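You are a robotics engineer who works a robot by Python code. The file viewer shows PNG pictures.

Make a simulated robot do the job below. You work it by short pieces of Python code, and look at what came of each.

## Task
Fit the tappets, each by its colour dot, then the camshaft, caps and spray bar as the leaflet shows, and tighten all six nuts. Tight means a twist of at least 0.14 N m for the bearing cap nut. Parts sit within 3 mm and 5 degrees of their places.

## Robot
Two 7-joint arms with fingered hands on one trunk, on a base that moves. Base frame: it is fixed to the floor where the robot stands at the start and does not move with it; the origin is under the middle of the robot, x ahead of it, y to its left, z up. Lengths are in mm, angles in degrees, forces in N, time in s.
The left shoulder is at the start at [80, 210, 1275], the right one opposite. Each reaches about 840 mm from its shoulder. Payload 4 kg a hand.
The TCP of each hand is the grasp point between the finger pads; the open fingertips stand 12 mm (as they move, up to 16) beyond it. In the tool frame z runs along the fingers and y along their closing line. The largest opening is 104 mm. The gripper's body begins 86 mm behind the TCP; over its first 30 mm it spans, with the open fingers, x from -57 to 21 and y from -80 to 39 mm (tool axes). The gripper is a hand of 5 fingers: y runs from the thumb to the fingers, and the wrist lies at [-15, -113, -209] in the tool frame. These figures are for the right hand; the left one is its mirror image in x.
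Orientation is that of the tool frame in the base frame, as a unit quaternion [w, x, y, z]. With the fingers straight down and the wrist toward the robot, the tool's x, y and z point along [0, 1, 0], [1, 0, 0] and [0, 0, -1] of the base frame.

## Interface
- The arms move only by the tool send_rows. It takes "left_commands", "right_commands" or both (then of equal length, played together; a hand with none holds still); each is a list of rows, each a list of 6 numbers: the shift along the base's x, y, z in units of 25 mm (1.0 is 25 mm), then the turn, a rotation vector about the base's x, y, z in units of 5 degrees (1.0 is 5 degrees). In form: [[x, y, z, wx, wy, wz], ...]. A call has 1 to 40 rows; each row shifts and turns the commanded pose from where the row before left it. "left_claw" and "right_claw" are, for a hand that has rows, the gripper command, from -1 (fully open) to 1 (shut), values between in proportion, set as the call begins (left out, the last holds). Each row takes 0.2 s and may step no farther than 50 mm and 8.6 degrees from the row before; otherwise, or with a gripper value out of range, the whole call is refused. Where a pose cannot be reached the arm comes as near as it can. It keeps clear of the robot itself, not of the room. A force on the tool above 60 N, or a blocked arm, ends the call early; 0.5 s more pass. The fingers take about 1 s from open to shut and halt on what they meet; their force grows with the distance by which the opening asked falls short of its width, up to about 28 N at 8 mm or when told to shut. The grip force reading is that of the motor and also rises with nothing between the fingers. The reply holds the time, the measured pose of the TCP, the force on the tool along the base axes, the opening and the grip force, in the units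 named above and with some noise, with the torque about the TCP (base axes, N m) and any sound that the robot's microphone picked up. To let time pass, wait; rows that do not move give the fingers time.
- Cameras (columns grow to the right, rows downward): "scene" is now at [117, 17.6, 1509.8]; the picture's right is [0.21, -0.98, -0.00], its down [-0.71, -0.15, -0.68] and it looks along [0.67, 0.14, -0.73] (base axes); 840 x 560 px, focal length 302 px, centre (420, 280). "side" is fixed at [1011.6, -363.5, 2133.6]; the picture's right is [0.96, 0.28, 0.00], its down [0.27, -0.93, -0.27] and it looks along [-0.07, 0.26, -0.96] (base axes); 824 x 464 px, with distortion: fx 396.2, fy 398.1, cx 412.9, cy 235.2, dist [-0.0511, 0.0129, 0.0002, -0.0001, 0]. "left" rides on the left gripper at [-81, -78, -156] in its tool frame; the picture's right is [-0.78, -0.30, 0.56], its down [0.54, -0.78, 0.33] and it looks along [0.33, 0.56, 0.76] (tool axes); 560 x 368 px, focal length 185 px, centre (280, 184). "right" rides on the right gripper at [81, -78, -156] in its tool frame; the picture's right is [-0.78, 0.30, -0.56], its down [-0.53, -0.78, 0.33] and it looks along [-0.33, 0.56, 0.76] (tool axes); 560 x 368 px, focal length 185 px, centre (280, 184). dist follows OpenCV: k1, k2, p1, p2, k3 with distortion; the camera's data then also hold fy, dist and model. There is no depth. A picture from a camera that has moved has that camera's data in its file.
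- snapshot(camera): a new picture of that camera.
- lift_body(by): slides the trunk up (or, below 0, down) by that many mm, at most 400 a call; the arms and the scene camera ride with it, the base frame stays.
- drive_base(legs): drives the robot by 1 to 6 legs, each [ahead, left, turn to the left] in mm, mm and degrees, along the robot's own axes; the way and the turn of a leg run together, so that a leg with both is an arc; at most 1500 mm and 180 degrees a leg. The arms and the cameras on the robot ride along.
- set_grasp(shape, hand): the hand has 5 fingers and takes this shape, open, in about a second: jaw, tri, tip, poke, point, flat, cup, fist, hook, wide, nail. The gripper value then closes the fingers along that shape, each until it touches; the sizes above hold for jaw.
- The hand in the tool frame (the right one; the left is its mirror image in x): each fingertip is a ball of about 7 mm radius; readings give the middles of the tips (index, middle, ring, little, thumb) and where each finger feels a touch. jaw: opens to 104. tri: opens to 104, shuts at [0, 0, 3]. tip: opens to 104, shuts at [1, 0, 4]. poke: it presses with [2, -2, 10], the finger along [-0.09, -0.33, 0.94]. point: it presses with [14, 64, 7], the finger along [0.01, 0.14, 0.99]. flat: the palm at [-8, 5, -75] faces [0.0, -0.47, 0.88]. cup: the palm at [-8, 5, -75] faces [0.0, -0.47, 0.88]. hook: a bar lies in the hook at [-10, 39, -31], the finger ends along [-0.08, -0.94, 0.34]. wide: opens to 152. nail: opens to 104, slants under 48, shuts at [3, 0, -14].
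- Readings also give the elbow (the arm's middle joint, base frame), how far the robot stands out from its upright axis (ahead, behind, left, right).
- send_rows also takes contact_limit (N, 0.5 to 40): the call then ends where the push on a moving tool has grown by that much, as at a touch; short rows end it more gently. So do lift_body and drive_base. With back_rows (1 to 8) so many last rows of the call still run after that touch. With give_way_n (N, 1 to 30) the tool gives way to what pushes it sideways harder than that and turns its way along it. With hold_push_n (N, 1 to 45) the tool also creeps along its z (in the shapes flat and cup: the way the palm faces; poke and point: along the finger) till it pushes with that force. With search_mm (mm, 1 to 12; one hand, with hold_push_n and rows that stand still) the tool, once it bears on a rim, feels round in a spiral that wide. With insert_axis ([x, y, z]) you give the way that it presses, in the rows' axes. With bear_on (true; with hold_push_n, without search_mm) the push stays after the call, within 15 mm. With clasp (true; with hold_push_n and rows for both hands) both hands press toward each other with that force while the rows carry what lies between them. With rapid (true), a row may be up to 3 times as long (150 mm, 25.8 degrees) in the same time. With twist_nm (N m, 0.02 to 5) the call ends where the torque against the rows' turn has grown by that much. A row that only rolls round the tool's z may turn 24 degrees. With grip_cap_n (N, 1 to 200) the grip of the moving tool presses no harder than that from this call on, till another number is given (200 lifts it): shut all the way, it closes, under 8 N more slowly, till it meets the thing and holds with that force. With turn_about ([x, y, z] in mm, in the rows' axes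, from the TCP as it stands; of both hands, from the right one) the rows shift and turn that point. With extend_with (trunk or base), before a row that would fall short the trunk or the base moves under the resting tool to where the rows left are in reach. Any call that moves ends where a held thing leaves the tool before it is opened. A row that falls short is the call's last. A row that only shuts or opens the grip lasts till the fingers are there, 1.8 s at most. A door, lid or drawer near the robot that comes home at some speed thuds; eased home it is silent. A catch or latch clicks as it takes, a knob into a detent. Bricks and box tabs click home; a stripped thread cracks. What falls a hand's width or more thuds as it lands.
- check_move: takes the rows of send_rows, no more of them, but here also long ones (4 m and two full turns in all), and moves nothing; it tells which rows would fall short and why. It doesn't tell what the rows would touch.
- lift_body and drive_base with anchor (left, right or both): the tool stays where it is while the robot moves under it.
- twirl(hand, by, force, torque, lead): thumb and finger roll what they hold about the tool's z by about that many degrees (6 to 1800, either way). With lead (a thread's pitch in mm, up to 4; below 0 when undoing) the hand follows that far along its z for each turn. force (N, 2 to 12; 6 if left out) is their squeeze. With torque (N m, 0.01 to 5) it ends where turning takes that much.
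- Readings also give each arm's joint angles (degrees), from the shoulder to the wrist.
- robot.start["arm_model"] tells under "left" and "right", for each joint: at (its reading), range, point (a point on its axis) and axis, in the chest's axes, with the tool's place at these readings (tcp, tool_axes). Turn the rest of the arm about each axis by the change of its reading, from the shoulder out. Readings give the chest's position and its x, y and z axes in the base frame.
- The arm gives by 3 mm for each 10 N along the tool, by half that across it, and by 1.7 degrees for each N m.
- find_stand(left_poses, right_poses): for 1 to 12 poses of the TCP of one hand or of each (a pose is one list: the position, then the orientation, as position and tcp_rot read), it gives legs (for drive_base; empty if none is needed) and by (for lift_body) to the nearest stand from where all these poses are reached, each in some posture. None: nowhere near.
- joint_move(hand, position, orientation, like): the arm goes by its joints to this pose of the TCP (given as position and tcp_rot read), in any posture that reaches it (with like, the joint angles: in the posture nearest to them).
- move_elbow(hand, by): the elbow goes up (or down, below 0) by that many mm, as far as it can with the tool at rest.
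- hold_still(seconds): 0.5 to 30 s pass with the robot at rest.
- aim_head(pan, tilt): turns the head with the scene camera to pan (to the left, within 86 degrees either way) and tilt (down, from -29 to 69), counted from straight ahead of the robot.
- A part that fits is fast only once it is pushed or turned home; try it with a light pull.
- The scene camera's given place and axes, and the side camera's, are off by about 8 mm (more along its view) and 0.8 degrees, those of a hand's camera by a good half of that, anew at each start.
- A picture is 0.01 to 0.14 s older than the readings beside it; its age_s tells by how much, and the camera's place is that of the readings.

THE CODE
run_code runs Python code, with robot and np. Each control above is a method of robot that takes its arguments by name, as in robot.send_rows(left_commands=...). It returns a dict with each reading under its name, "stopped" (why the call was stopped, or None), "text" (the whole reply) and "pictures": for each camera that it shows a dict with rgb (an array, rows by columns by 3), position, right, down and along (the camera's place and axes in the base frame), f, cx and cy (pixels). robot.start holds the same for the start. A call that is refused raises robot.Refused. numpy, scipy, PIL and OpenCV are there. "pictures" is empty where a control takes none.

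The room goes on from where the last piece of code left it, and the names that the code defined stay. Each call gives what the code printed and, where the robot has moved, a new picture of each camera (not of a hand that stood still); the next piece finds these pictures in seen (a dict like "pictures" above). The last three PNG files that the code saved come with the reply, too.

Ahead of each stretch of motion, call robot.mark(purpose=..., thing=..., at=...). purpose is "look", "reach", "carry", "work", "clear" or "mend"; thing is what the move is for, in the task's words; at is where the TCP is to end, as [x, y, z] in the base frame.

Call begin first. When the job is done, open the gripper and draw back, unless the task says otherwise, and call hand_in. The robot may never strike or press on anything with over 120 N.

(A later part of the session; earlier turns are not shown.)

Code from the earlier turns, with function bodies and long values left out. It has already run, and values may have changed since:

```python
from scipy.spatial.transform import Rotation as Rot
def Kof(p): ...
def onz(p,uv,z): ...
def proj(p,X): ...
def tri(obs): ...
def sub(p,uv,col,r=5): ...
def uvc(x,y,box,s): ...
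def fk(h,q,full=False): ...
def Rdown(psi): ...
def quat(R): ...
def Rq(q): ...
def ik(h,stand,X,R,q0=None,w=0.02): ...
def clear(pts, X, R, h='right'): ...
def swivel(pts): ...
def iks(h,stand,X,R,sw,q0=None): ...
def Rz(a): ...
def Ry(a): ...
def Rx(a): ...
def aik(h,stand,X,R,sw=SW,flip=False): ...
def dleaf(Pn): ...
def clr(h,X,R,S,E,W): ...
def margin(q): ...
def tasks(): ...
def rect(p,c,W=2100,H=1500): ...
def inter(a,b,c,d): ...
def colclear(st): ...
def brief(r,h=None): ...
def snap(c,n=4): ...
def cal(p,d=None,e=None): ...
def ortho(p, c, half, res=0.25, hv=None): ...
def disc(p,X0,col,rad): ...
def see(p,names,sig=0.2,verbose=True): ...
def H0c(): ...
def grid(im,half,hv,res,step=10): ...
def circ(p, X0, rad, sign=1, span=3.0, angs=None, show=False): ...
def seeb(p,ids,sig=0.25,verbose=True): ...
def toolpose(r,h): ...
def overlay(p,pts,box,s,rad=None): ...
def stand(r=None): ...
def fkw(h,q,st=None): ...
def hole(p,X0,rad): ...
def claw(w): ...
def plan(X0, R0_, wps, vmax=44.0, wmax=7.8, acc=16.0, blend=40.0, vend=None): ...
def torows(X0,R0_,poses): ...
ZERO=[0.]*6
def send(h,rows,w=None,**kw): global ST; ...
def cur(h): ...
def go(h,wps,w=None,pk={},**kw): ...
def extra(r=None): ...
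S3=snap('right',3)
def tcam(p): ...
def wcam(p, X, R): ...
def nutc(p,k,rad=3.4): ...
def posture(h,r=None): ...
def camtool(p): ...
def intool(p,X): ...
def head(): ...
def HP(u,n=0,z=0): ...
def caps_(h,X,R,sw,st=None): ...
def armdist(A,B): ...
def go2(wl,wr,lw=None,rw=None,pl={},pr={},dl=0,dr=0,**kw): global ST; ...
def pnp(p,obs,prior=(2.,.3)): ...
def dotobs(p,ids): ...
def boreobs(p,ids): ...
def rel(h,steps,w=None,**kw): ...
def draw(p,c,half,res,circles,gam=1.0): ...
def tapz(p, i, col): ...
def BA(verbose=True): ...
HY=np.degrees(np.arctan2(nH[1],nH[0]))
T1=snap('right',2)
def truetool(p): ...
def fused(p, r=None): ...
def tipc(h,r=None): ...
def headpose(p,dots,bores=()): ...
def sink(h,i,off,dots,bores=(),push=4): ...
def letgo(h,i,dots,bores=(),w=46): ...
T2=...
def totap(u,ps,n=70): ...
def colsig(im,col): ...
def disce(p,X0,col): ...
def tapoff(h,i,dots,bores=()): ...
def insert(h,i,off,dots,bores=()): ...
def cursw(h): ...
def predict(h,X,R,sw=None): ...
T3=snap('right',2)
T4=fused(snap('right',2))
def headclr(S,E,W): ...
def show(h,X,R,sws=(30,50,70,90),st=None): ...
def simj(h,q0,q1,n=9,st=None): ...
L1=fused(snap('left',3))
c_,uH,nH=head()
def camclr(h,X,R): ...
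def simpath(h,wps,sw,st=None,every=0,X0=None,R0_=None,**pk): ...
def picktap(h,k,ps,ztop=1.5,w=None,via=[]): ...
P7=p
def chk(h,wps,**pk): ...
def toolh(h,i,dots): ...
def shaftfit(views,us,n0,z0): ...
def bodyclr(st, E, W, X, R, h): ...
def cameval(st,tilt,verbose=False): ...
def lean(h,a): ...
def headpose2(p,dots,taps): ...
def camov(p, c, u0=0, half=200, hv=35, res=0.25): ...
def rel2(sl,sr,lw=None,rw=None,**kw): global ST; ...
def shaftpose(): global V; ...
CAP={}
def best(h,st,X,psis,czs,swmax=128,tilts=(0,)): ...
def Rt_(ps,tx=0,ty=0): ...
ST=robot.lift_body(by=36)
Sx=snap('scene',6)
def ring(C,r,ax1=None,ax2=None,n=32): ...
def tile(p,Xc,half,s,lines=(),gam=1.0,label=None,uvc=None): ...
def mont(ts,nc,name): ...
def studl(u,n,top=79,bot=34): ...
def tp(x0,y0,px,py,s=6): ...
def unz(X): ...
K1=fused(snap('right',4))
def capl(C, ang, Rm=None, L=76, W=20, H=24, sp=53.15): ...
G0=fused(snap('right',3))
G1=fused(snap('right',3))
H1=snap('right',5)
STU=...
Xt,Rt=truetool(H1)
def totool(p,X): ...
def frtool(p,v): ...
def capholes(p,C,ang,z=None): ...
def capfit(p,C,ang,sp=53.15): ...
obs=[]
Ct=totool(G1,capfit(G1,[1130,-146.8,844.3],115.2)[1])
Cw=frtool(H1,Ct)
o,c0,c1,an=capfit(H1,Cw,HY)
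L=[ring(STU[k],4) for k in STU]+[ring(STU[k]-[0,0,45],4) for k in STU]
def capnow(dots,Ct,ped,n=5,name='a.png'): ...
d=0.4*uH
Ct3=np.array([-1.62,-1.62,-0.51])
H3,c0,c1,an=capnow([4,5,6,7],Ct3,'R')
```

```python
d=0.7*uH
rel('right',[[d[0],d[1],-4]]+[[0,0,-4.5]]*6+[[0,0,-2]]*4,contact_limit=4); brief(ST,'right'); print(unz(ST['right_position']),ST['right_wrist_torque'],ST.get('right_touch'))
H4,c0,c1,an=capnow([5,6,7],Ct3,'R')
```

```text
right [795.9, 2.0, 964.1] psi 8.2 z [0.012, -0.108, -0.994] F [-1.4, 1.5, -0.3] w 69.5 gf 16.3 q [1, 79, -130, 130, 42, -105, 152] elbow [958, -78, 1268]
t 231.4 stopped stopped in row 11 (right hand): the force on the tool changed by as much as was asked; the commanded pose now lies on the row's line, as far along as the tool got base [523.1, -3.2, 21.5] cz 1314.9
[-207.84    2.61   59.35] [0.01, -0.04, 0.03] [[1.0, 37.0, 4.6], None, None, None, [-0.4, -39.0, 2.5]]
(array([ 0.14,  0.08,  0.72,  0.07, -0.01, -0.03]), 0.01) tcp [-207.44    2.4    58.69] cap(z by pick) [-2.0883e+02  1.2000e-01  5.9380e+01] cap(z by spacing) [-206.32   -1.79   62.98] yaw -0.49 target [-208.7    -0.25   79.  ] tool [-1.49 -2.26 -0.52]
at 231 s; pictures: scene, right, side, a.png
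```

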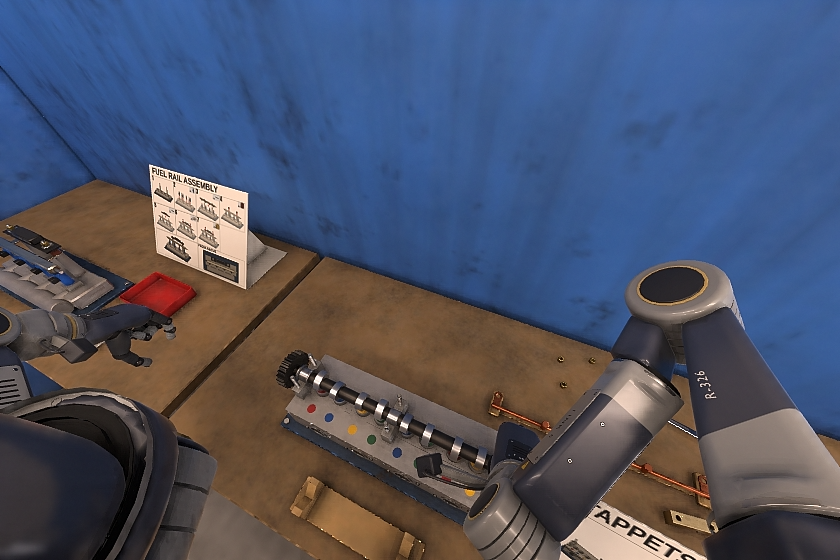

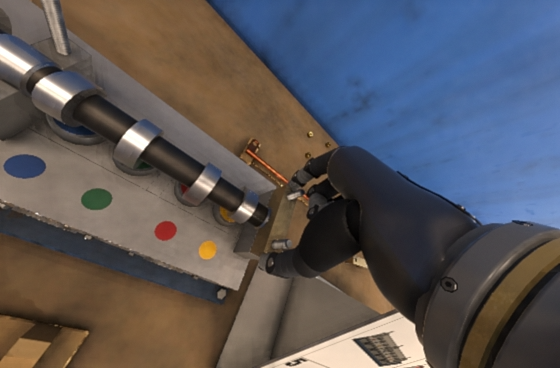

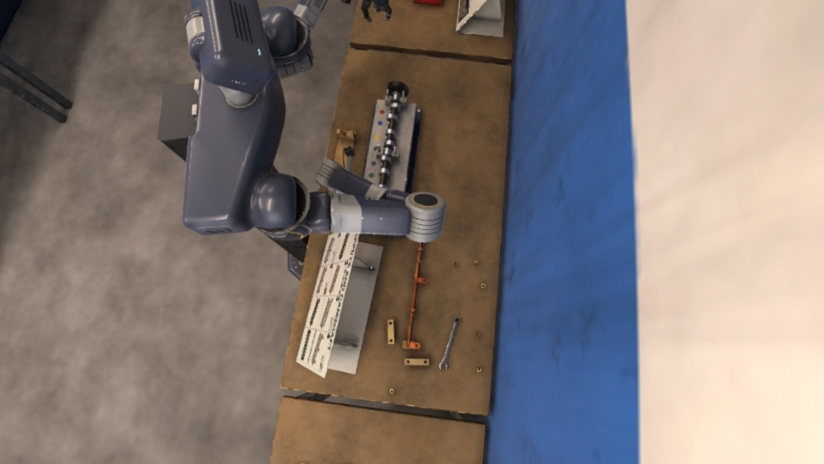

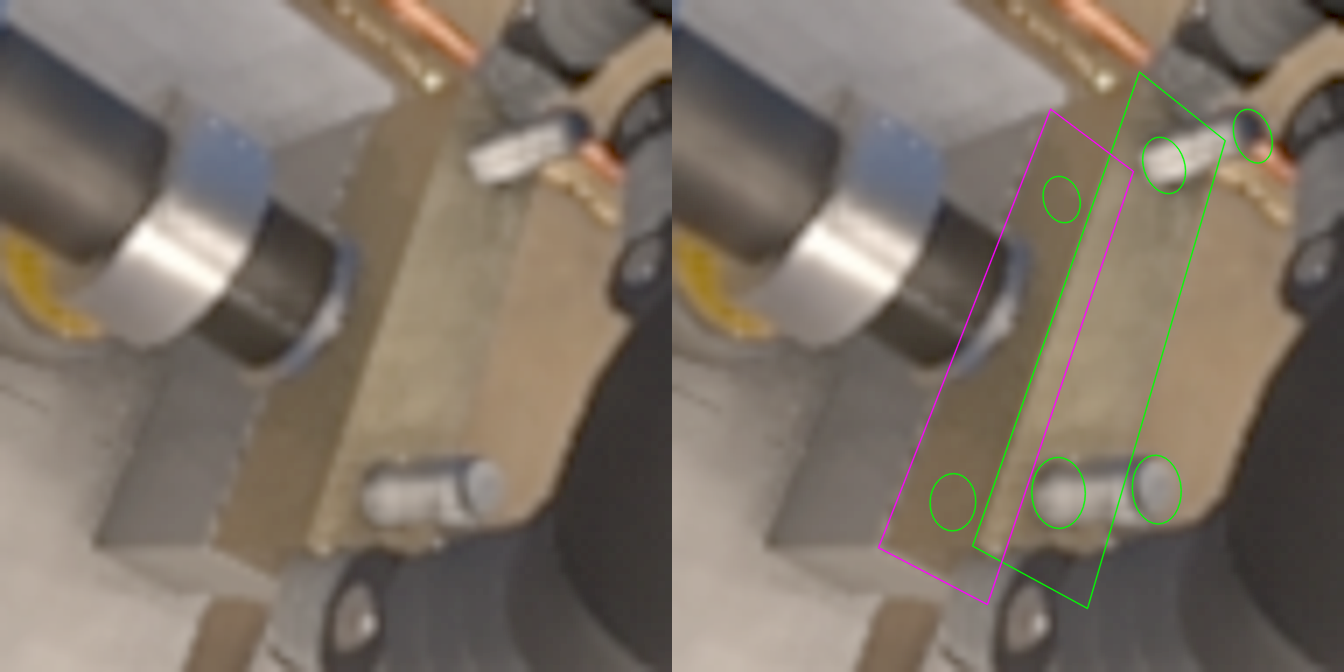

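```python
print(cursw('right'))
c,a=CAP['C2']
for tx,ty in [(0,0),(5,0),(8,0),(12,0),(8,6),(8,-6)]:
    print('C2',tx,ty); show('right',[c[0],c[1],843],Rt_(a,tx,ty),(100,115,130))
print('mid'); show('right',HP(0,1,59),Rt_(HY,8,0),(90,100,115,130));show('right',HP(0,1,114),Rt_(HY,8,0),(90,100,115,130))
print('left'); show('right',HP(209,1,59),Rt_(HY,8,0),(90,100,115,130))
c,a=CAP['C1']
for tx,ty in [(0,0),(0,6),(0,10),(5,6)]:
    print('C1',tx,ty); show('right',[c[0],c[1],843],Rt_(a,tx,ty),(100,115,130))
```

```text
97.09427499911686
C2 0 0
   sw 100 [ 107   68 -119   72  102  -24  -40] E [ 677 -451 1211] arm -27 hand 68 head 318 marg 0
   sw 115 [ 102   75 -129   72  124  -16  -50] E [ 707 -460 1250] arm -8 hand 68 head 318 marg 5
   sw 130 [  95   82 -140   72  167  -11  -82] E [ 743 -459 1285] arm 9 hand 68 head 318 marg -3
C2 5 0
   sw 100 [ 104   69 -118   71   95  -29  -31] E [ 693 -452 1215] arm -11 hand 83 head 318 marg 3
   sw 115 [  99   76 -129   71  112  -20  -35] E [ 722 -459 1255] arm 8 hand 83 head 318 marg 8
   sw 130 [  93   83 -140   71  141  -13  -54] E [ 757 -456 1291] arm 27 hand 83 head 318 marg 7
C2 8 0
   sw 100 [ 102   70 -117   71   92  -32  -27] E [ 702 -452 1218] arm -3 hand 93 head 318 marg 5
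   sw 115 [  97   77 -128   71  107  -23  -30] E [ 731 -458 1258] arm 18 hand 93 head 318 marg 10
   sw 130 [  91   83 -139   71  132  -16  -43] E [ 765 -454 1293] arm 38 hand 93 head 318 marg 8
C2 12 0
   sw 100 [  99   70 -116   69   90  -36  -23] E [ 716 -451 1220] arm 8 hand 108 head 318 marg 8
   sw 115 [  94   77 -127   69  104  -27  -25] E [ 744 -456 1260] arm 30 hand 108 head 318 marg 13
   sw 130 [  88   84 -139   69  124  -20  -33] E [ 777 -450 1296] arm 51 hand 108 head 318 marg 8
C2 8 6
   sw 100 [ 101   69 -116   65  105  -36  -37] E [ 707 -450 1215] arm -3 hand 97 head 318 marg 6
   sw 115 [  96   76 -127   65  123  -28  -43] E [ 734 -457 1253] arm 18 hand 97 head 318 marg 11
   sw 130 [  91   82 -139   65  148  -23  -56] E [ 766 -453 1287] arm 36 hand 97 head 318 marg 8
C2 8 -6
   sw 100 [ 102   70 -119   75   76  -29  -14] E [ 700 -453 1219] arm -3 hand 90 head 318 marg 5
   sw 115 [  97   77 -129   75   85  -20  -11] E [ 730 -459 1260] arm 17 hand 90 head 318 marg 10
   sw 130 [  91   84 -140   75   98  -11  -12] E [ 767 -454 1297] arm 38 hand 90 head 318 marg 7
mid
   sw 90 [ -17   77 -105   96   53  -96  131] E [ 914   -1 1250] arm 128 hand 221 head 148 marg 19
   sw 100 [ -19   84 -112   96   60  -89  135] E [ 910   13 1289] arm 151 hand 221 head 148 marg 26
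   sw 115 [ -24   94 -121   96   69  -79  140] E [ 892   34 1344] arm 177 hand 221 head 148 marg 26
   sw 130 [ -31  103 -132   96   78  -69  143] E [ 860   53 1393] arm 193 hand 221 head 148 marg 15
   sw 90 [ -16   82  -99  100   59 -101  129] E [ 919   -1 1278] arm 145 hand 222 head 202 marg 14
   sw 100 [ -18   90 -105  100   66  -94  133] E [ 916    7 1319] arm 166 hand 222 head 202 marg 21
   sw 115 [ -22  101 -115  100   75  -84  137] E [ 897   20 1378] arm 188 hand 222 head 202 marg 23
   sw 130 [ -28  111 -127  100   85  -72  139] E [ 863   32 1431] arm 195 hand 222 head 202 marg 13
left
   sw 90 [-55  78 -93  30  58 -83 104] E [ 758  113 1250] arm 151 hand 430 head 148 marg 28
   sw 100 [ -56   80 -103   30   67  -81  105] E [ 756  116 1267] arm 160 hand 430 head 148 marg 28
   sw 115 [ -57   84 -117   30   82  -77  106] E [ 748  121 1291] arm 172 hand 430 head 148 marg 28
   sw 130 [ -59   87 -132   30   96  -73  106] E [ 734  126 1311] arm 182 hand 430 head 148 marg 15
C1 0 0
   sw 100 [  96   68 -116   63  114  -77 -126] E [ 729 -445 1209] arm 0 hand 61 head 318 marg 11
   sw 115 [  92   74 -127   63  128  -70 -131] E [ 755 -449 1245] arm 24 hand 61 head 318 marg 15
   sw 130 [  86   80 -139   63  144  -64 -137] E [ 787 -444 1278] arm 45 hand 61 head 318 marg 8
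C1 0 6
   sw 100 [  92   67 -115   59  113  -81 -122] E [ 750 -438 1206] arm 9 hand 73 head 318 marg 15
   sw 115 [  88   74 -127   59  127  -74 -126] E [ 775 -442 1241] arm 34 hand 73 head 318 marg 19
   sw 130 [  83   79 -139   59  142  -69 -131] E [ 804 -435 1272] arm 58 hand 73 head 318 marg 8
C1 0 10
   sw 100 [  89   67 -114   57  112  -83 -120] E [ 764 -433 1204] arm 14 hand 81 head 318 marg 18
   sw 115 [  85   73 -126   57  126  -77 -123] E [ 788 -436 1238] arm 40 hand 81 head 318 marg 21
   sw 130 [  80   78 -138   57  141  -72 -128] E [ 816 -429 1268] arm 65 hand 81 head 318 marg 9
C1 5 6
   sw 100 [  93   69 -116   65  109  -76 -117] E [ 743 -443 1213] arm 13 hand 66 head 318 marg 14
   sw 115 [  89   75 -127   65  123  -69 -121] E [ 771 -446 1250] arm 38 hand 66 head 318 marg 18
   sw 130 [  83   81 -139   65  138  -63 -126] E [ 802 -438 1284] arm 62 hand 66 head 318 marg 8
at 231 s; pictures: none, as the robot has not moved
```

```python
bx,by,hd,cz=stand()
def tab(h,X,R,czs=(1315,1365,1415,1455),sws=(90,100,110,120),b=None):
    for cz_ in czs:
        st=(bx,by,hd,cz_) if b is None else (*b,cz_)
        o=aik(h,st,np.array(X,float),R,sws)
        if o is None: print('  ',cz_,'out'); continue
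        q,S,E,W=o; ca,ch=clr(h,np.array(X,float),R,S,E,W); print('  ',cz_,'q4',round(q[0,3]),'hand',round(ch),[(s,round(ca[i]),round(margin(q[i])),round(q[i,5])) for i,s in enumerate(sws)])
c,a=CAP['C2']
for tx in (0,5): print('C2',tx); tab('right',[c[0],c[1],843],Rt_(a,tx,0))
c,a=CAP['C1']
for ty in (0,6): print('C1',ty); tab('right',[c[0],c[1],843],Rt_(a,0,ty))
print('mid'); tab('right',HP(0,1,59),Rt_(HY,5,0))
print('left'); tab('right',HP(209,1,59),Rt_(HY,0,6),czs=(1315,1340,1365)); tab('right',HP(209,1,114),Rt_(HY,0,6),czs=(1365,1395,1415))
print('left lean -'); tab('right',HP(209,1,59),Rt_(HY,5,0),czs=(1315,1340,1365))
```

```text
C2 0
   1315 q4 72 hand 68 [(90, -39, -3, -30), (100, -27, 0, -24), (110, -14, 3, -18), (120, -2, 7, -14)]
   1365 q4 63 hand 68 [(90, -27, 0, -26), (100, -17, 3, -21), (110, -6, 6, -17), (120, 4, 10, -13)]
   1415 q4 51 hand 68 [(90, -15, 5, -24), (100, -6, 8, -20), (110, 2, 11, -17), (120, 10, -2, -16)]
   1455 q4 39 hand 68 [(90, -3, 12, -25), (100, 3, 13, -22), (110, 9, 7, -21), (120, 16, -11, -20)]
C2 5
   1315 q4 71 hand 83 [(90, -24, 1, -34), (100, -11, 3, -29), (110, 2, 6, -23), (120, 15, 10, -17)]
   1365 q4 62 hand 83 [(90, -12, 4, -30), (100, -1, 6, -25), (110, 10, 9, -20), (120, 22, 13, -16)]
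   1415 q4 51 hand 83 [(90, 1, 9, -27), (100, 10, 11, -23), (110, 19, 14, -19), (120, 29, 13, -16)]
   1455 q4 39 hand 83 [(90, 12, 15, -26), (100, 20, 16, -23), (110, 27, 18, -21), (120, 34, 6, -19)]
C1 0
   1315 q4 63 hand 61 [(90, -15, 9, -82), (100, 0, 11, -77), (110, 16, 14, -72), (120, 31, 16, -68)]
   1365 q4 53 hand 61 [(90, 0, 13, -79), (100, 14, 15, -75), (110, 27, 17, -71), (120, 40, 15, -67)]
   1415 q4 40 hand 61 [(90, 18, 19, -77), (100, 28, 20, -74), (110, 38, 22, -71), (120, 48, 15, -68)]
   1455 q4 25 hand 61 [(90, 35, 23, -76), (100, 42, 23, -74), (110, 48, 23, -72), (120, 55, 18, -70)]
C1 6
   1315 q4 59 hand 73 [(90, -8, 13, -85), (100, 9, 15, -80), (110, 26, 18, -76), (120, 42, 16, -72)]
   1365 q4 49 hand 73 [(90, 10, 18, -82), (100, 24, 19, -78), (110, 38, 22, -75), (120, 52, 16, -71)]
   1415 q4 35 hand 73 [(90, 30, 25, -80), (100, 41, 26, -77), (110, 51, 25, -75), (120, 61, 17, -72)]
   1455 q4 17 hand 73 [(90, 51, 15, -79), (100, 56, 15, -78), (110, 62, 15, -77), (120, 68, 15, -75)]
mid
   1315 q4 96 hand 221 [(90, 127, 17, -98), (100, 149, 23, -92), (110, 169, 28, -85), (120, 183, 22, -79)]
   1365 q4 91 hand 221 [(90, 157, 22, -93), (100, 182, 28, -87), (110, 202, 24, -81), (120, 218, 17, -75)]
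   1415 q4 85 hand 221 [(90, 169, 28, -87), (100, 191, 26, -83), (110, 210, 20, -77), (120, 224, 14, -72)]
   1455 q4 78 hand 221 [(90, 178, 31, -83), (100, 198, 24, -79), (110, 215, 18, -74), (120, 227, 11, -69)]
left
   1315 q4 40 hand 417 [(90, 144, 31, -84), (100, 155, 33, -82), (110, 166, 33, -79), (120, 176, 24, -75)]
   1340 q4 37 hand 417 [(90, 161, 34, -81), (100, 173, 35, -79), (110, 183, 33, -76), (120, 193, 23, -73)]
   1365 q4 33 hand 417 [(90, 177, 31, -78), (100, 189, 31, -76), (110, 200, 31, -74), (120, 209, 23, -71)]
   1365 q4 41 hand 421 [(90, 191, 30, -85), (100, 203, 33, -82), (110, 214, 33, -79), (120, 224, 24, -76)]
   1395 q4 37 hand 421 [(90, 211, 34, -81), (100, 223, 35, -79), (110, 235, 33, -76), (120, 245, 23, -73)]
   1415 q4 34 hand 421 [(90, 224, 32, -79), (100, 236, 32, -77), (110, 247, 32, -74), (120, 258, 23, -71)]
left lean -
   1315 q4 30 hand 430 [(90, 151, 28, -84), (100, 160, 28, -82), (110, 168, 28, -80), (120, 175, 25, -77)]
   1340 q4 26 hand 430 [(90, 169, 24, -81), (100, 177, 24, -79), (110, 185, 24, -77), (120, 193, 24, -75)]
   1365 q4 21 hand 430 [(90, 187, 19, -78), (100, 194, 19, -76), (110, 202, 19, -75), (120, 209, 19, -73)]
at 231 s; pictures: none, as the robot has not moved
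```

```python
c,a=CAP['C2']
for tx in (0,-6): print('C2 rev',tx); show('right',[c[0],c[1],843],Rt_(a-180,tx,0),(70,85,100,115))
c,a=CAP['C1']
for ty in (0,-6): print('C1 rev',ty); show('right',[c[0],c[1],843],Rt_(a-180,0,ty),(85,100,115,130)); tab('right',[c[0],c[1],843],Rt_(a-180,0,ty))
print(robot.start['arm_model']['right'])
```

```text
C2 rev 0
   sw 70 [  59   59  -78   28   50 -103  159] E [ 862 -339 1155] arm 23 hand 236 head 291 marg 12
   sw 85 [  59   62  -92   28   65 -100  161] E [ 871 -348 1176] arm 44 hand 236 head 300 marg 11
   sw 100 [  59   66 -107   28   80  -96  162] E [ 881 -351 1197] arm 68 hand 236 head 307 marg 10
   sw 115 [  57   69 -121   28   95  -93  162] E [ 894 -348 1218] arm 90 hand 236 head 310 marg 10
C2 rev -6
   sw 70 [  48   61  -73   11   47 -103  153] E [ 895 -301 1162] arm 50 hand 245 head 281 marg 9
   sw 85 [  48   62  -88   11   62 -101  154] E [ 900 -305 1173] arm 60 hand 245 head 287 marg 9
   sw 100 [  48   64 -103   11   77 -100  154] E [ 905 -307 1184] arm 70 hand 245 head 291 marg 9
   sw 115 [  47   65 -117   11   92  -99  154] E [ 912 -305 1195] arm 81 hand 245 head 295 marg 9
C1 rev 0
   sw 85 [ 105   59 -131  103   12  -83  123] E [ 689 -432 1169] arm -44 hand 41 head 195 marg 2
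   sw 100 [  96   67 -136  103   19  -79  135] E [ 736 -444 1211] arm -24 hand 41 head 195 marg 11
   sw 115 [  86   75 -143  103   26  -75  146] E [ 787 -439 1251] arm -1 hand 41 head 195 marg 4
   sw 130 [  76   81 -150  103   32  -69  157] E [ 837 -418 1286] arm 17 hand 41 head 195 marg -3
   1315 q4 103 hand 41 [(90, -39, 5, -82), (100, -24, 11, -79), (110, -8, 7, -77), (120, 6, 2, -73)]
   1365 q4 93 hand 41 [(90, -30, 7, -76), (100, -17, 8, -75), (110, -4, 4, -73), (120, 8, -1, -70)]
   1415 q4 83 hand 41 [(90, -23, 9, -71), (100, -11, 6, -70), (110, 1, 2, -68), (120, 10, -2, -66)]
   1455 q4 73 hand 41 [(90, -17, 10, -66), (100, -6, 6, -65), (110, 3, 2, -64), (120, 12, -3, -62)]
C1 rev -6
   sw 85 [  99   59 -128  100   17  -87  120] E [ 713 -429 1169] arm -36 hand 60 head 194 marg 8
   sw 100 [  91   67 -134  100   26  -83  131] E [ 759 -438 1212] arm -8 hand 60 head 194 marg 13
   sw 115 [  82   75 -141  100   34  -77  141] E [ 807 -430 1253] arm 18 hand 60 head 194 marg 6
   sw 130 [  72   82 -148  100   41  -70  151] E [ 854 -407 1289] arm 36 hand 60 head 194 marg -1
   1315 q4 100 hand 60 [(90, -27, 11, -86), (100, -8, 13, -83), (110, 10, 9, -79), (120, 25, 4, -75)]
   1365 q4 91 hand 60 [(90, -16, 12, -81), (100, -1, 10, -78), (110, 15, 6, -75), (120, 28, 1, -72)]
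   1415 q4 80 hand 60 [(90, -8, 13, -75), (100, 6, 9, -73), (110, 19, 4, -70), (120, 30, 0, -68)]
   1455 q4 70 hand 60 [(90, 0, 13, -69), (100, 11, 9, -68), (110, 22, 4, -66), (120, 31, -1, -64)]
{'at': [79.19, 80.23, -49.14, 83.62, 75.44, -91.57, -4.32], 'range': [[-107.0, 107.0], [-66.0, 124.0], [-147.0, 147.0], [2.0, 147.0], [-164.0, 164.0], [-115.0, 115.0], [-172.0, 172.0]], 'point': [[78.3, -209.6, 69.1], [78.4, -209.6, -0.9], [95.1, -296.7, -16.1], [118.6, -500.7, -64.5], [191.4, -488.5, 0.0], [350.3, -503.8, 127.1], [392.5, -503.8, 71.3]], 'axis': [[0.0013, -0.0003, -1.0], [-0.9823, -0.1875, -0.0012], [0.185, -0.9681, -0.1692], [-0.6195, -0.2485, 0.7447], [0.7788, -0.0748, 0.6229], [-0.0598, -0.9972, -0.0449], [0.6029, -0.0003, -0.7978]], 'slides': [False, False, False, False, False, False, False], 'tcp': [464.0, -488.9, -82.0], 'tool_axes': [[-0.0002, 1.0, -0.0005], [1.0, 0.0002, 0.0013], [0.0013, -0.0005, -1.0]]}
at 231 s; pictures: none, as the robot has not moved
```

```python
c,a=CAP['C2']; X,R=cur('right'); R2=Rdown(a-180)
wps=[(X+[0,0,62],R,25),(HP(-195,110,130),Rt_(3,0,-4),70),([995,-50,1005],Rdown(-45),100),([1030,-230,955],Rdown(-112),100),([c[0],c[1],925],R2,30),([c[0],c[1],880],R2)]
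for sw in (85,100): simpath('right',wps,sw,every=2 if sw==100 else 0)
chk('right',wps)
```

```text
rows 29 min arm,hand,margin,|q6|,head,cam [ 53.  24.  -1. 105. 151. 157.]
0 [796   2 975] unz [-208    3   70] stud 23 [   0   83 -129  132   46 -104  153] [ 83  24  11 104 155 157]
2 [ 821    9 1028] unz [-205   28  123] stud 5 [   9   90 -116  136   54 -106  142] [122  36   9 106 198 195]
4 [ 902   22 1031] unz [-205  111  127] stud 85 [  24   90 -111  126   51  -99  127] [125  83  16  99 196 198]
6 [ 938   -1 1023] unz [-234  143  118] stud 119 [  29   89 -111  121   52 -100  133] [124  92  15 100 186 205]
8 [ 968  -27 1013] unz [-264  168  109] stud 152 [  33   88 -111  115   55 -101  139] [129 106  14 101 180 214]
10 [ 991  -58 1003] unz [-298  186   99] stud 183 [  37   87 -111  110   58 -102  145] [138 120  13 102 181 231]
12 [1004  -95  992] unz [-337  192   88] stud 210 [  41   86 -112  105   62 -103  151] [147 133  12 103 185 249]
14 [1012 -136  981] unz [-378  194   76] stud 238 [  46   84 -112  100   65 -104  157] [152 148  11 104 196 275]
16 [1020 -177  970] unz [-420  195   65] stud 270 [  51   83 -112   94   69 -104  161] [147 163  11 104 218 309]
18 [1027 -218  959] unz [-462  196   54] stud 305 [  55   81 -112   87   72 -104  165] [140 174   7 104 250 351]
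20 [1031 -264  949] unz [-508  193   44] stud 342 [  60   80 -111   79   75 -104  167] [132 183   5 104 292 398]
22 [1034 -313  941] unz [-557  188   36] stud 383 [  64   79 -110   70   78 -104  168] [123 190   4 104 318 450]
24 [1036 -362  932] unz [-605  182   27] stud 426 [  66   77 -108   57   81 -104  169] [112 196   3 104 318 503]
26 [1038 -401  907] unz [-644  178    3] stud 461 [  65   74 -107   42   83 -103  167] [ 95 206   5 103 317 542]
28 [1038 -402  880] unz [-645  178  -25] stud 462 [  63   71 -107   37   81 -100  165] [ 83 217   7 100 314 539]
rows 29 min arm,hand,margin,|q6|,head,cam [ 83.  24.   3.  99. 155. 157.]
every row is in reach
at 231 s; pictures: scene, side
```

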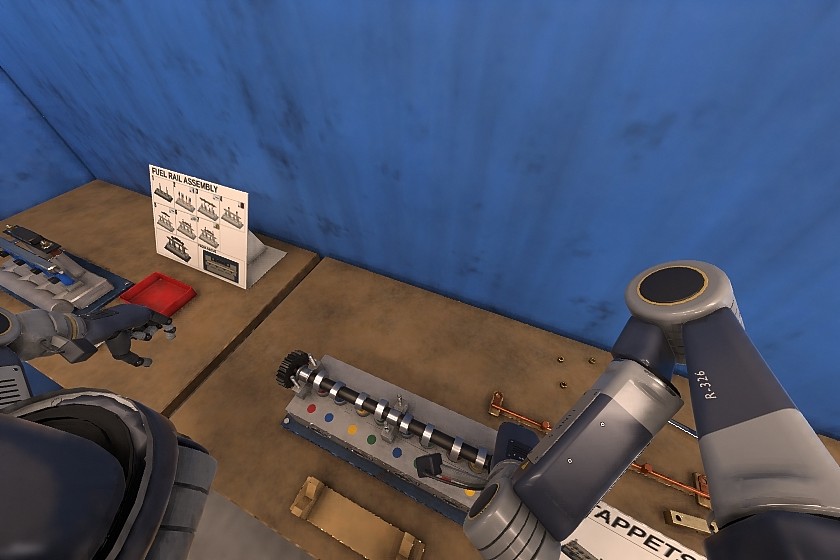

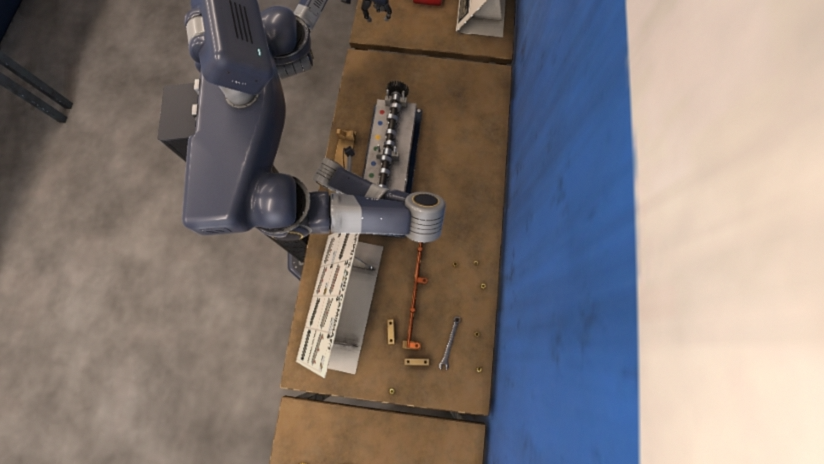

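```python
BH={'l':np.array([957,49,835.]),'m':np.array([991,-153,835.]),'r':np.array([1023,-357,835.])}
VB={'K1':K1,'G0':G0,'T1':T1,'T2':T2,'T3':T3,'T4':T4,'H1':H1,'Sx':Sx,'S3':S3,'P7':P7,'L1':L1}
for k,p in VB.items(): print(k,{s:np.round(proj(cal(p),v)[0]).astype(int).tolist() for s,v in BH.items()})
ts=[]
for k,s in [('K1','l'),('K1','m'),('T4','l'),('T4','m'),('T4','r'),('H1','l'),('Sx','l'),('Sx','m'),('Sx','r'),('L1','l'),('L1','m'),('T1','r')]:
    ts.append(tile(VB[k],BH[s]-15*nH,28,6,[ring(BH[s],4.5)],0.8,k+s))
mont(ts,4,'a.png')
```

```text
K1 {'l': [279, 79], 'm': [188, 120], 'r': [-279, 326]}
G0 {'l': [291, 63], 'm': [194, 101], 'r': [-613, 406]}
T1 {'l': [-21808, 23596], 'm': [200, 536], 'r': [368, 364]}
T2 {'l': [809, -130], 'm': [2265, -1684], 'r': [117, 614]}
T3 {'l': [772, -1427], 'm': [-14, 1297], 'r': [253, 381]}
T4 {'l': [-97, 347], 'm': [266, 290], 'r': [373, 274]}
H1 {'l': [245, 158], 'm': [306, 207], 'r': [350, 242]}
Sx {'l': [500, 397], 'm': [593, 435], 'r': [705, 482]}
S3 {'l': [723, -111], 'm': [2062, -1619], 'r': [207, 475]}
P7 {'l': [277, 151], 'm': [366, 66], 'r': [495, -55]}
L1 {'l': [302, 366], 'm': [245, 209], 'r': [220, 138]}
at 231 s; pictures: a.png
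```

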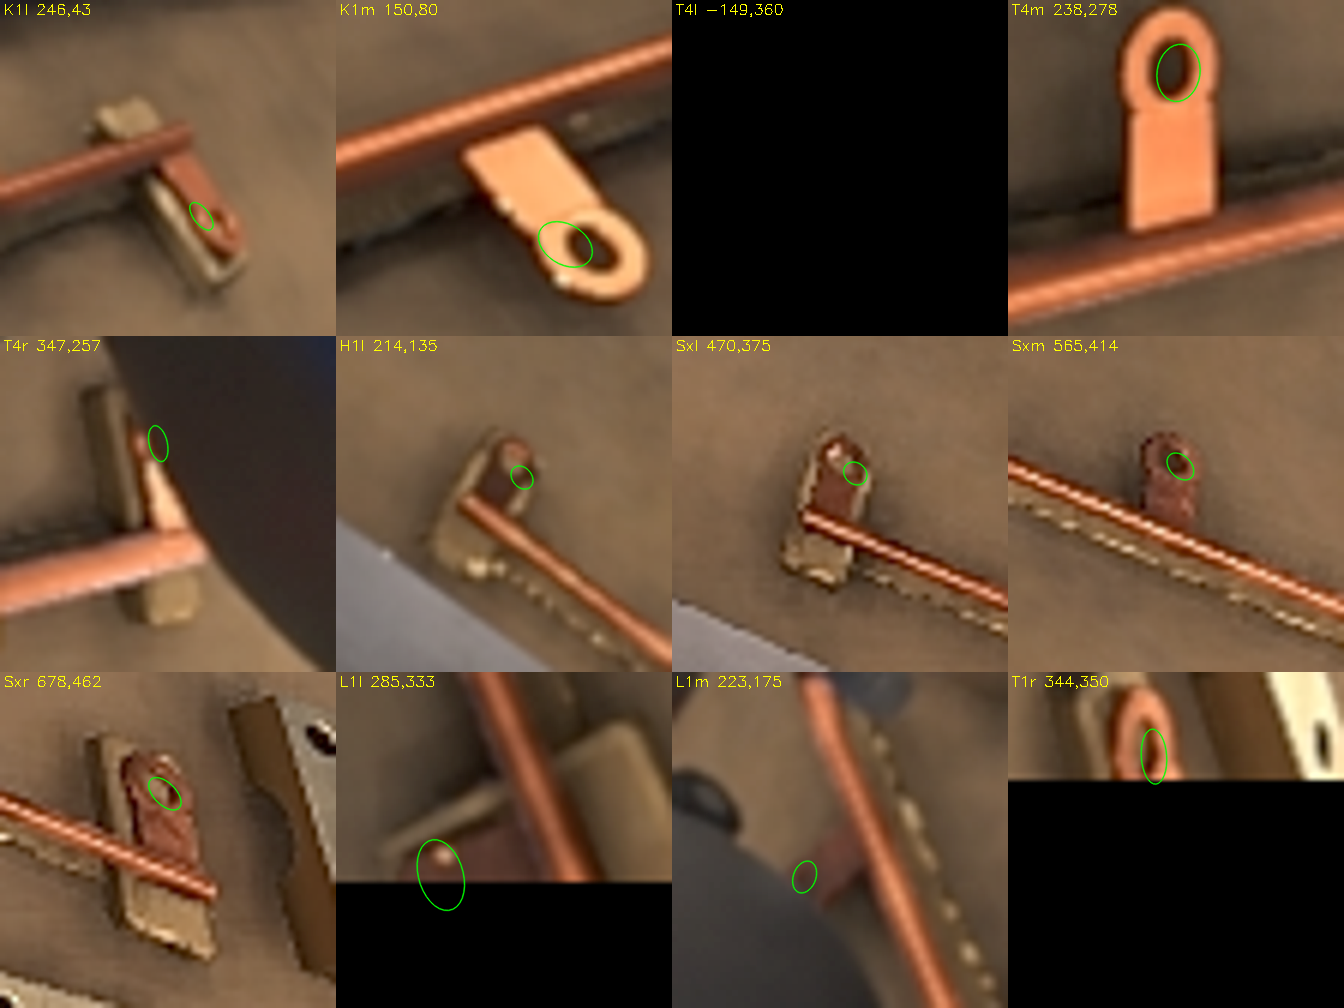

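```python
def T3d(lst): X,res=tri([(cal(p),uv) for p,uv in lst]); return np.round(X,1),res
print('m',T3d([(K1,tp(150,80,592-336,254)),(T4,tp(238,278,1170-1008,68)),(Sx,tp(565,414,1168-1008,458-336))]))
print('l',T3d([(K1,tp(246,43,219,224)),(H1,tp(214,135,511-336,458-336)),(Sx,tp(470,375,839-672,457-336))]))
print('pipe l end',T3d([(K1,tp(246,43,190,131)),(H1,tp(214,135,463-336,499-336)),(Sx,tp(470,375,803-672,515-336))]))
for z in (838,840,842): print('r',z,np.round(onz(cal(Sx),tp(678,462,161,790-672),z),1),np.round(onz(cal(T1),tp(344,350,1146-1008,737-672),z),1))
print('pipe r',[np.round(onz(cal(Sx),tp(678,462,216,892-672),z),1) for z in (844,848)])
KN={'a':np.array([945,-50,860.]),'b':np.array([980,-255,860.])}
ts=[]
for k,s in [('K1','a'),('K1','b'),('G0','a'),('G0','b'),('T4','a'),('T4','b'),('Sx','a'),('Sx','b')]:
    ts.append(tile(VB[k],KN[s],42,4,[ring(KN[s],8)],0.8,k+s))
mont(ts,4,'a.png')
```

```text
m (array([ 992.4, -149.7,  834.7]), [[-1.1, -1.1], [-1.2, -1.0], [0.5, -0.1]])
l (array([959.9,  56.5, 834.5]), [[0.0, -0.0], [-0.1, -0.0], [0.1, -0.0]])
pipe l end (array([930.9,  59.8, 837.7]), [[-1.3, -0.5], [0.0, -0.6], [0.0, -0.6]])
r 838 [1021.8 -354.3  838. ] [1028.6 -351.6  838. ]
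r 840 [1020.6 -353.2  840. ] [1029.9 -349.   840. ]
r 842 [1019.5 -352.   842. ] [1031.3 -346.4  842. ]
pipe r [array([ 995.7, -365.9,  844. ]), array([ 993.6, -363.5,  848. ])]
at 231 s; pictures: a.png
```

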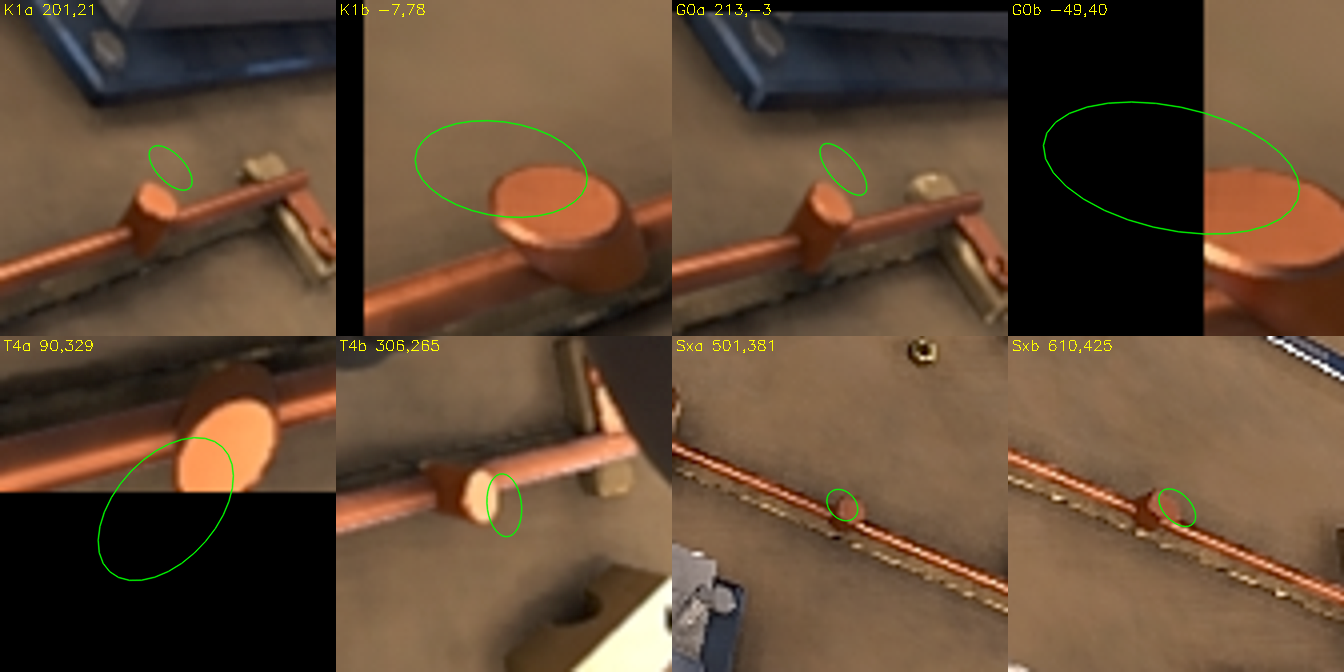

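```python
c,a=CAP['C2']; X,R=cur('right'); R2=Rt_(a-180,-2,0)
robot.mark(purpose='clear',thing='bearing cap',at=[float(v) for v in X+[0,0,55]])
send('right',[ZERO],w=92); brief(ST,'right')
X,R=cur('right')
wps=[(X+[0,0,58],R,25),(HP(-195,110,125),Rt_(5,0,-4),70),([995,-50,1000],Rdown(-38),100),([1030,-230,950],Rdown(-100),100),([c[0],c[1],915],Rt_(a-174,-2,0),30),([c[0],c[1],880],R2)]
m=simpath('right',wps,95)
if ST['right_grip_width']>86 and m[2]>3:
    robot.mark(purpose='reach',thing='bearing cap',at=[float(c[0]),float(c[1]),842.])
    go('right',wps); print(cursw('right'))
    K2=fused(snap('right',4))
    o,c0,c1,an=capfit(K2,[c[0],c[1],844.6],a); print(np.round(c0,2),np.round(c1,2),an,[round(x[1],2) for x in o])
    mont([tile(K2,c0-[0,0,10],48,7,[],0.6),tile(K2,c0-[0,0,10],48,7,capl(c0,an),0.6)],2,'a.png')
```

```text
right [795.8, 1.9, 963.8] psi 8.1 z [0.009, -0.108, -0.994] F [0.7, 0.1, 0.0] w 90.8 gf 0.1 q [1, 79, -130, 130, 42, -105, 152] elbow [958, -78, 1268]
t 232.9 stopped None base [523.1, -3.2, 21.5] cz 1314.9
rows 28 min arm,hand,margin,|q6|,head,cam [ 74.  24.   6. 101. 154. 157.]
right [1037.2, -402.1, 878.3] psi -165.0 z [-0.04, -0.01, -0.999] F [0.4, 0.6, 0.4] w 90.6 gf 0.1 q [60, 71, -111, 34, 85, -101, 164] elbow [883, -365, 1224]
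t 239.0 stopped None base [523.1, -3.2, 21.5] cz 1314.1
104.18120400538429
[1040.06 -401.37  844.6 ] [1040.67 -401.72  845.71] 15.190679161652895 [np.float64(4.37), np.float64(4.1)]
at 239 s; pictures: scene, right, side, a.png
```

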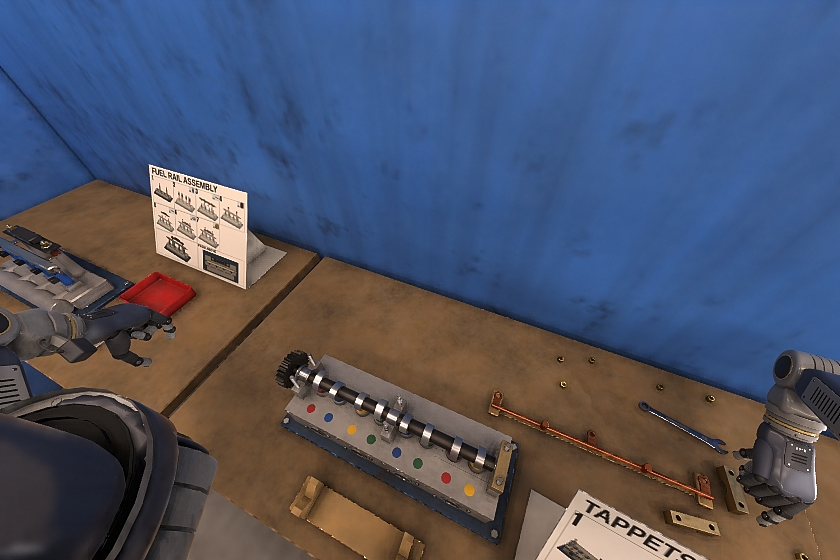

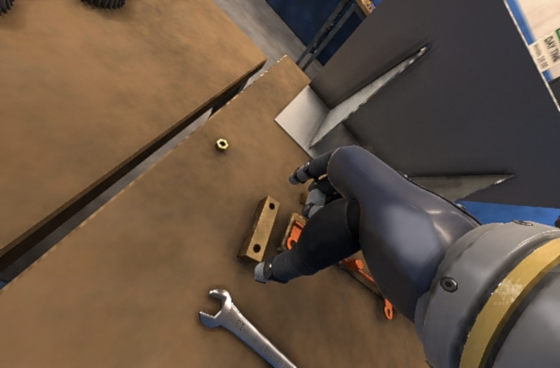

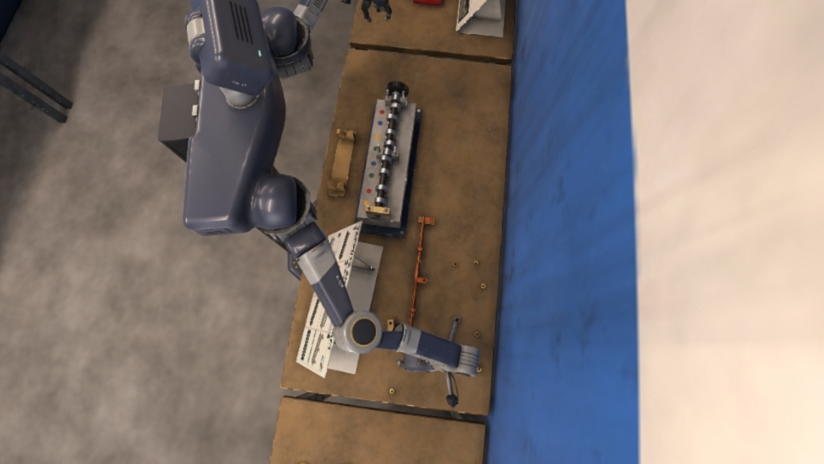

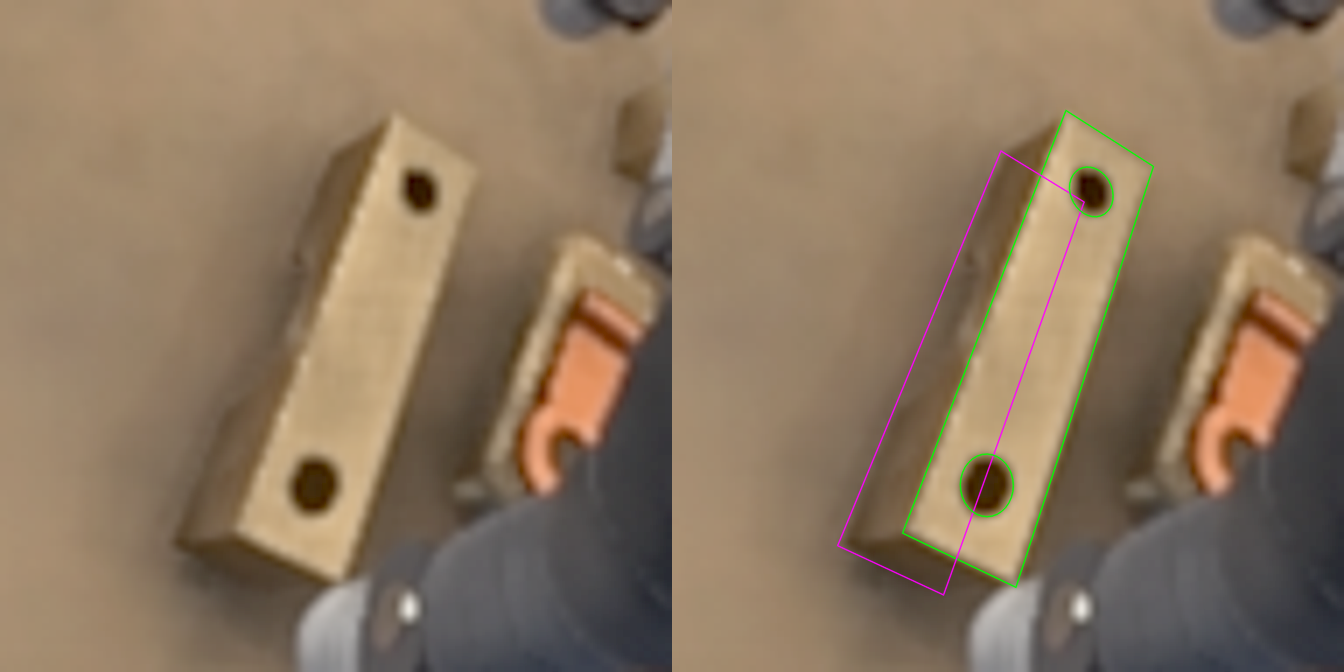

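```python
def pickcap(p,cxy,R,zb=839.3):
    Xg=np.array([*cxy,zb])-R@np.array([.3,-1.0,3.4]); Xn,Rn=truetool(p); d=Xg-Xn
    dr=np.degrees(Rot.from_matrix(R@Rn.T).as_rotvec()); print(np.round(d,1),np.round(dr,2))
    rel('right',[[d[0]*.7,d[1]*.7,d[2]*.3,*(dr*.7)],[d[0]*.3,d[1]*.3,d[2]*.35,*(dr*.3)],[0,0,d[2]*.25],[0,0,d[2]*.1]]); brief(ST,'right')
    if not ST['stopped'] and np.linalg.norm(ST['right_force'])<3:
        send('right',[ZERO],w=0,grip_cap_n=16); brief(ST,'right'); print(ST['right_fingertips'],ST.get('right_touch'))
    return fused(snap('right',4))
R2=Rt_(15.2-180,-2,0)
G2=pickcap(K2,(1040.3,-401.5),R2)
o,c0,c1,an=capfit(G2,[1040.3,-401.5,845],15.2); print(np.round(c0,2),np.round(c1,2),an,np.round(totool(G2,c0),2),np.round(totool(G2,c1),2))
mont([tile(G2,c0-[0,0,10],48,7,[],0.6),tile(G2,c0-[0,0,10],48,7,capl(c0,an),0.6)],2,'a.png')
X,R=cur('right'); RM2=Rt_(HY,-2,0); Xh=HP(-.15,1,108)
wps=[(X+[0,0,75],R,35),([1030,-230,965],Rt_(-100,-2,0),100),([990,-30,1010],Rt_(-38,-2,0),100),(HP(-30,70,128),Rt_(HY-6,-2,0),60),(Xh+[0,0,14],RM2,14),(Xh,RM2)]
simpath('right',wps,100,every=3); chk('right',wps)
```

```text
[  2.2   0.7 -35.5] [-0.12 -0.25  0.32]
right [1039.3, -401.1, 844.6] psi -165.1 z [-0.028, -0.014, -1.0] F [0.6, -0.4, 0.6] w 90.6 gf 0.1 q [56, 66, -110, 25, 83, -97, 161] elbow [890, -345, 1203]
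t 240.3 stopped None base [523.1, -3.2, 21.5] cz 1314.0
right [1039.3, -401.1, 844.5] psi -165.1 z [-0.028, -0.014, -1.0] F [0.5, 0.7, 0.1] w 71.6 gf 16.1 q [56, 66, -110, 25, 83, -97, 161] elbow [890, -345, 1203]
t 241.8 stopped None base [523.1, -3.2, 21.5] cz 1314.0
[[0.1, 43.0, 3.6], [-8.2, -3.1, -53.2], [-25.1, -8.2, -60.3], [-35.5, -9.0, -65.6], [0.2, -41.2, 3.3]] [[-0.3, 38.3, 4.0], None, None, None, [0.2, -37.6, 2.8]]
[1038.82 -400.16  845.  ] [1040.07 -400.86  846.82] 15.41780734642256 [-1.22  0.16 -1.27] [-0.22 -0.81 -3.12]
0 [1039 -401  855] unz [-644  179  -49] stud 462 [  58   67 -107   29   80  -99  163] [ 74 233   9  99 308 538]
3 [1038 -372  927] unz [-616  182   22] stud 436 [  65   76 -108   54   80 -105  168] [108 200   4 105 318 512]
6 [1034 -313  943] unz [-556  188   38] stud 383 [  63   79 -110   72   75 -105  166] [123 189   6 105 318 440]
9 [1031 -253  959] unz [-497  194   54] stud 333 [  59   81 -112   86   70 -105  162] [137 177  10 105 265 370]
12 [1021 -185  975] unz [-428  195   70] stud 277 [  52   83 -112   97   65 -105  157] [147 159  10 105 212 302]
15 [1006 -112  992] unz [-354  192   87] stud 221 [  42   85 -112  106   61 -105  152] [143 132  10 105 182 249]
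18 [ 985  -34 1008] unz [-274  183  103] stud 170 [  31   87 -111  110   57 -103  145] [135 117  12 103 177 224]
21 [ 920   68 1020] unz [-163  136  115] stud 119 [  12   89 -109  111   58 -104  143] [149 126  11 104 195 185]
24 [ 845  170 1031] unz [-49  77 126] stud 71 [  -9   90 -106  104   58 -102  136] [164 189  13 102 194 186]
27 [ 762  207 1020] unz [ -1   2 115] stud 24 [ -24   88 -107  100   59 -103  138] [161 222  12 103 196 194]
28 [ 761  207 1013] unz [  0   1 108] stud 25 [ -25   87 -108   99   59 -102  139] [160 222  13 102 190 188]
rows 29 min arm,hand,margin,|q6|,head,cam [ 74. 115.   4.  99. 177. 176.]
every row is in reach
at 242 s; pictures: scene, right, side, a.png
```

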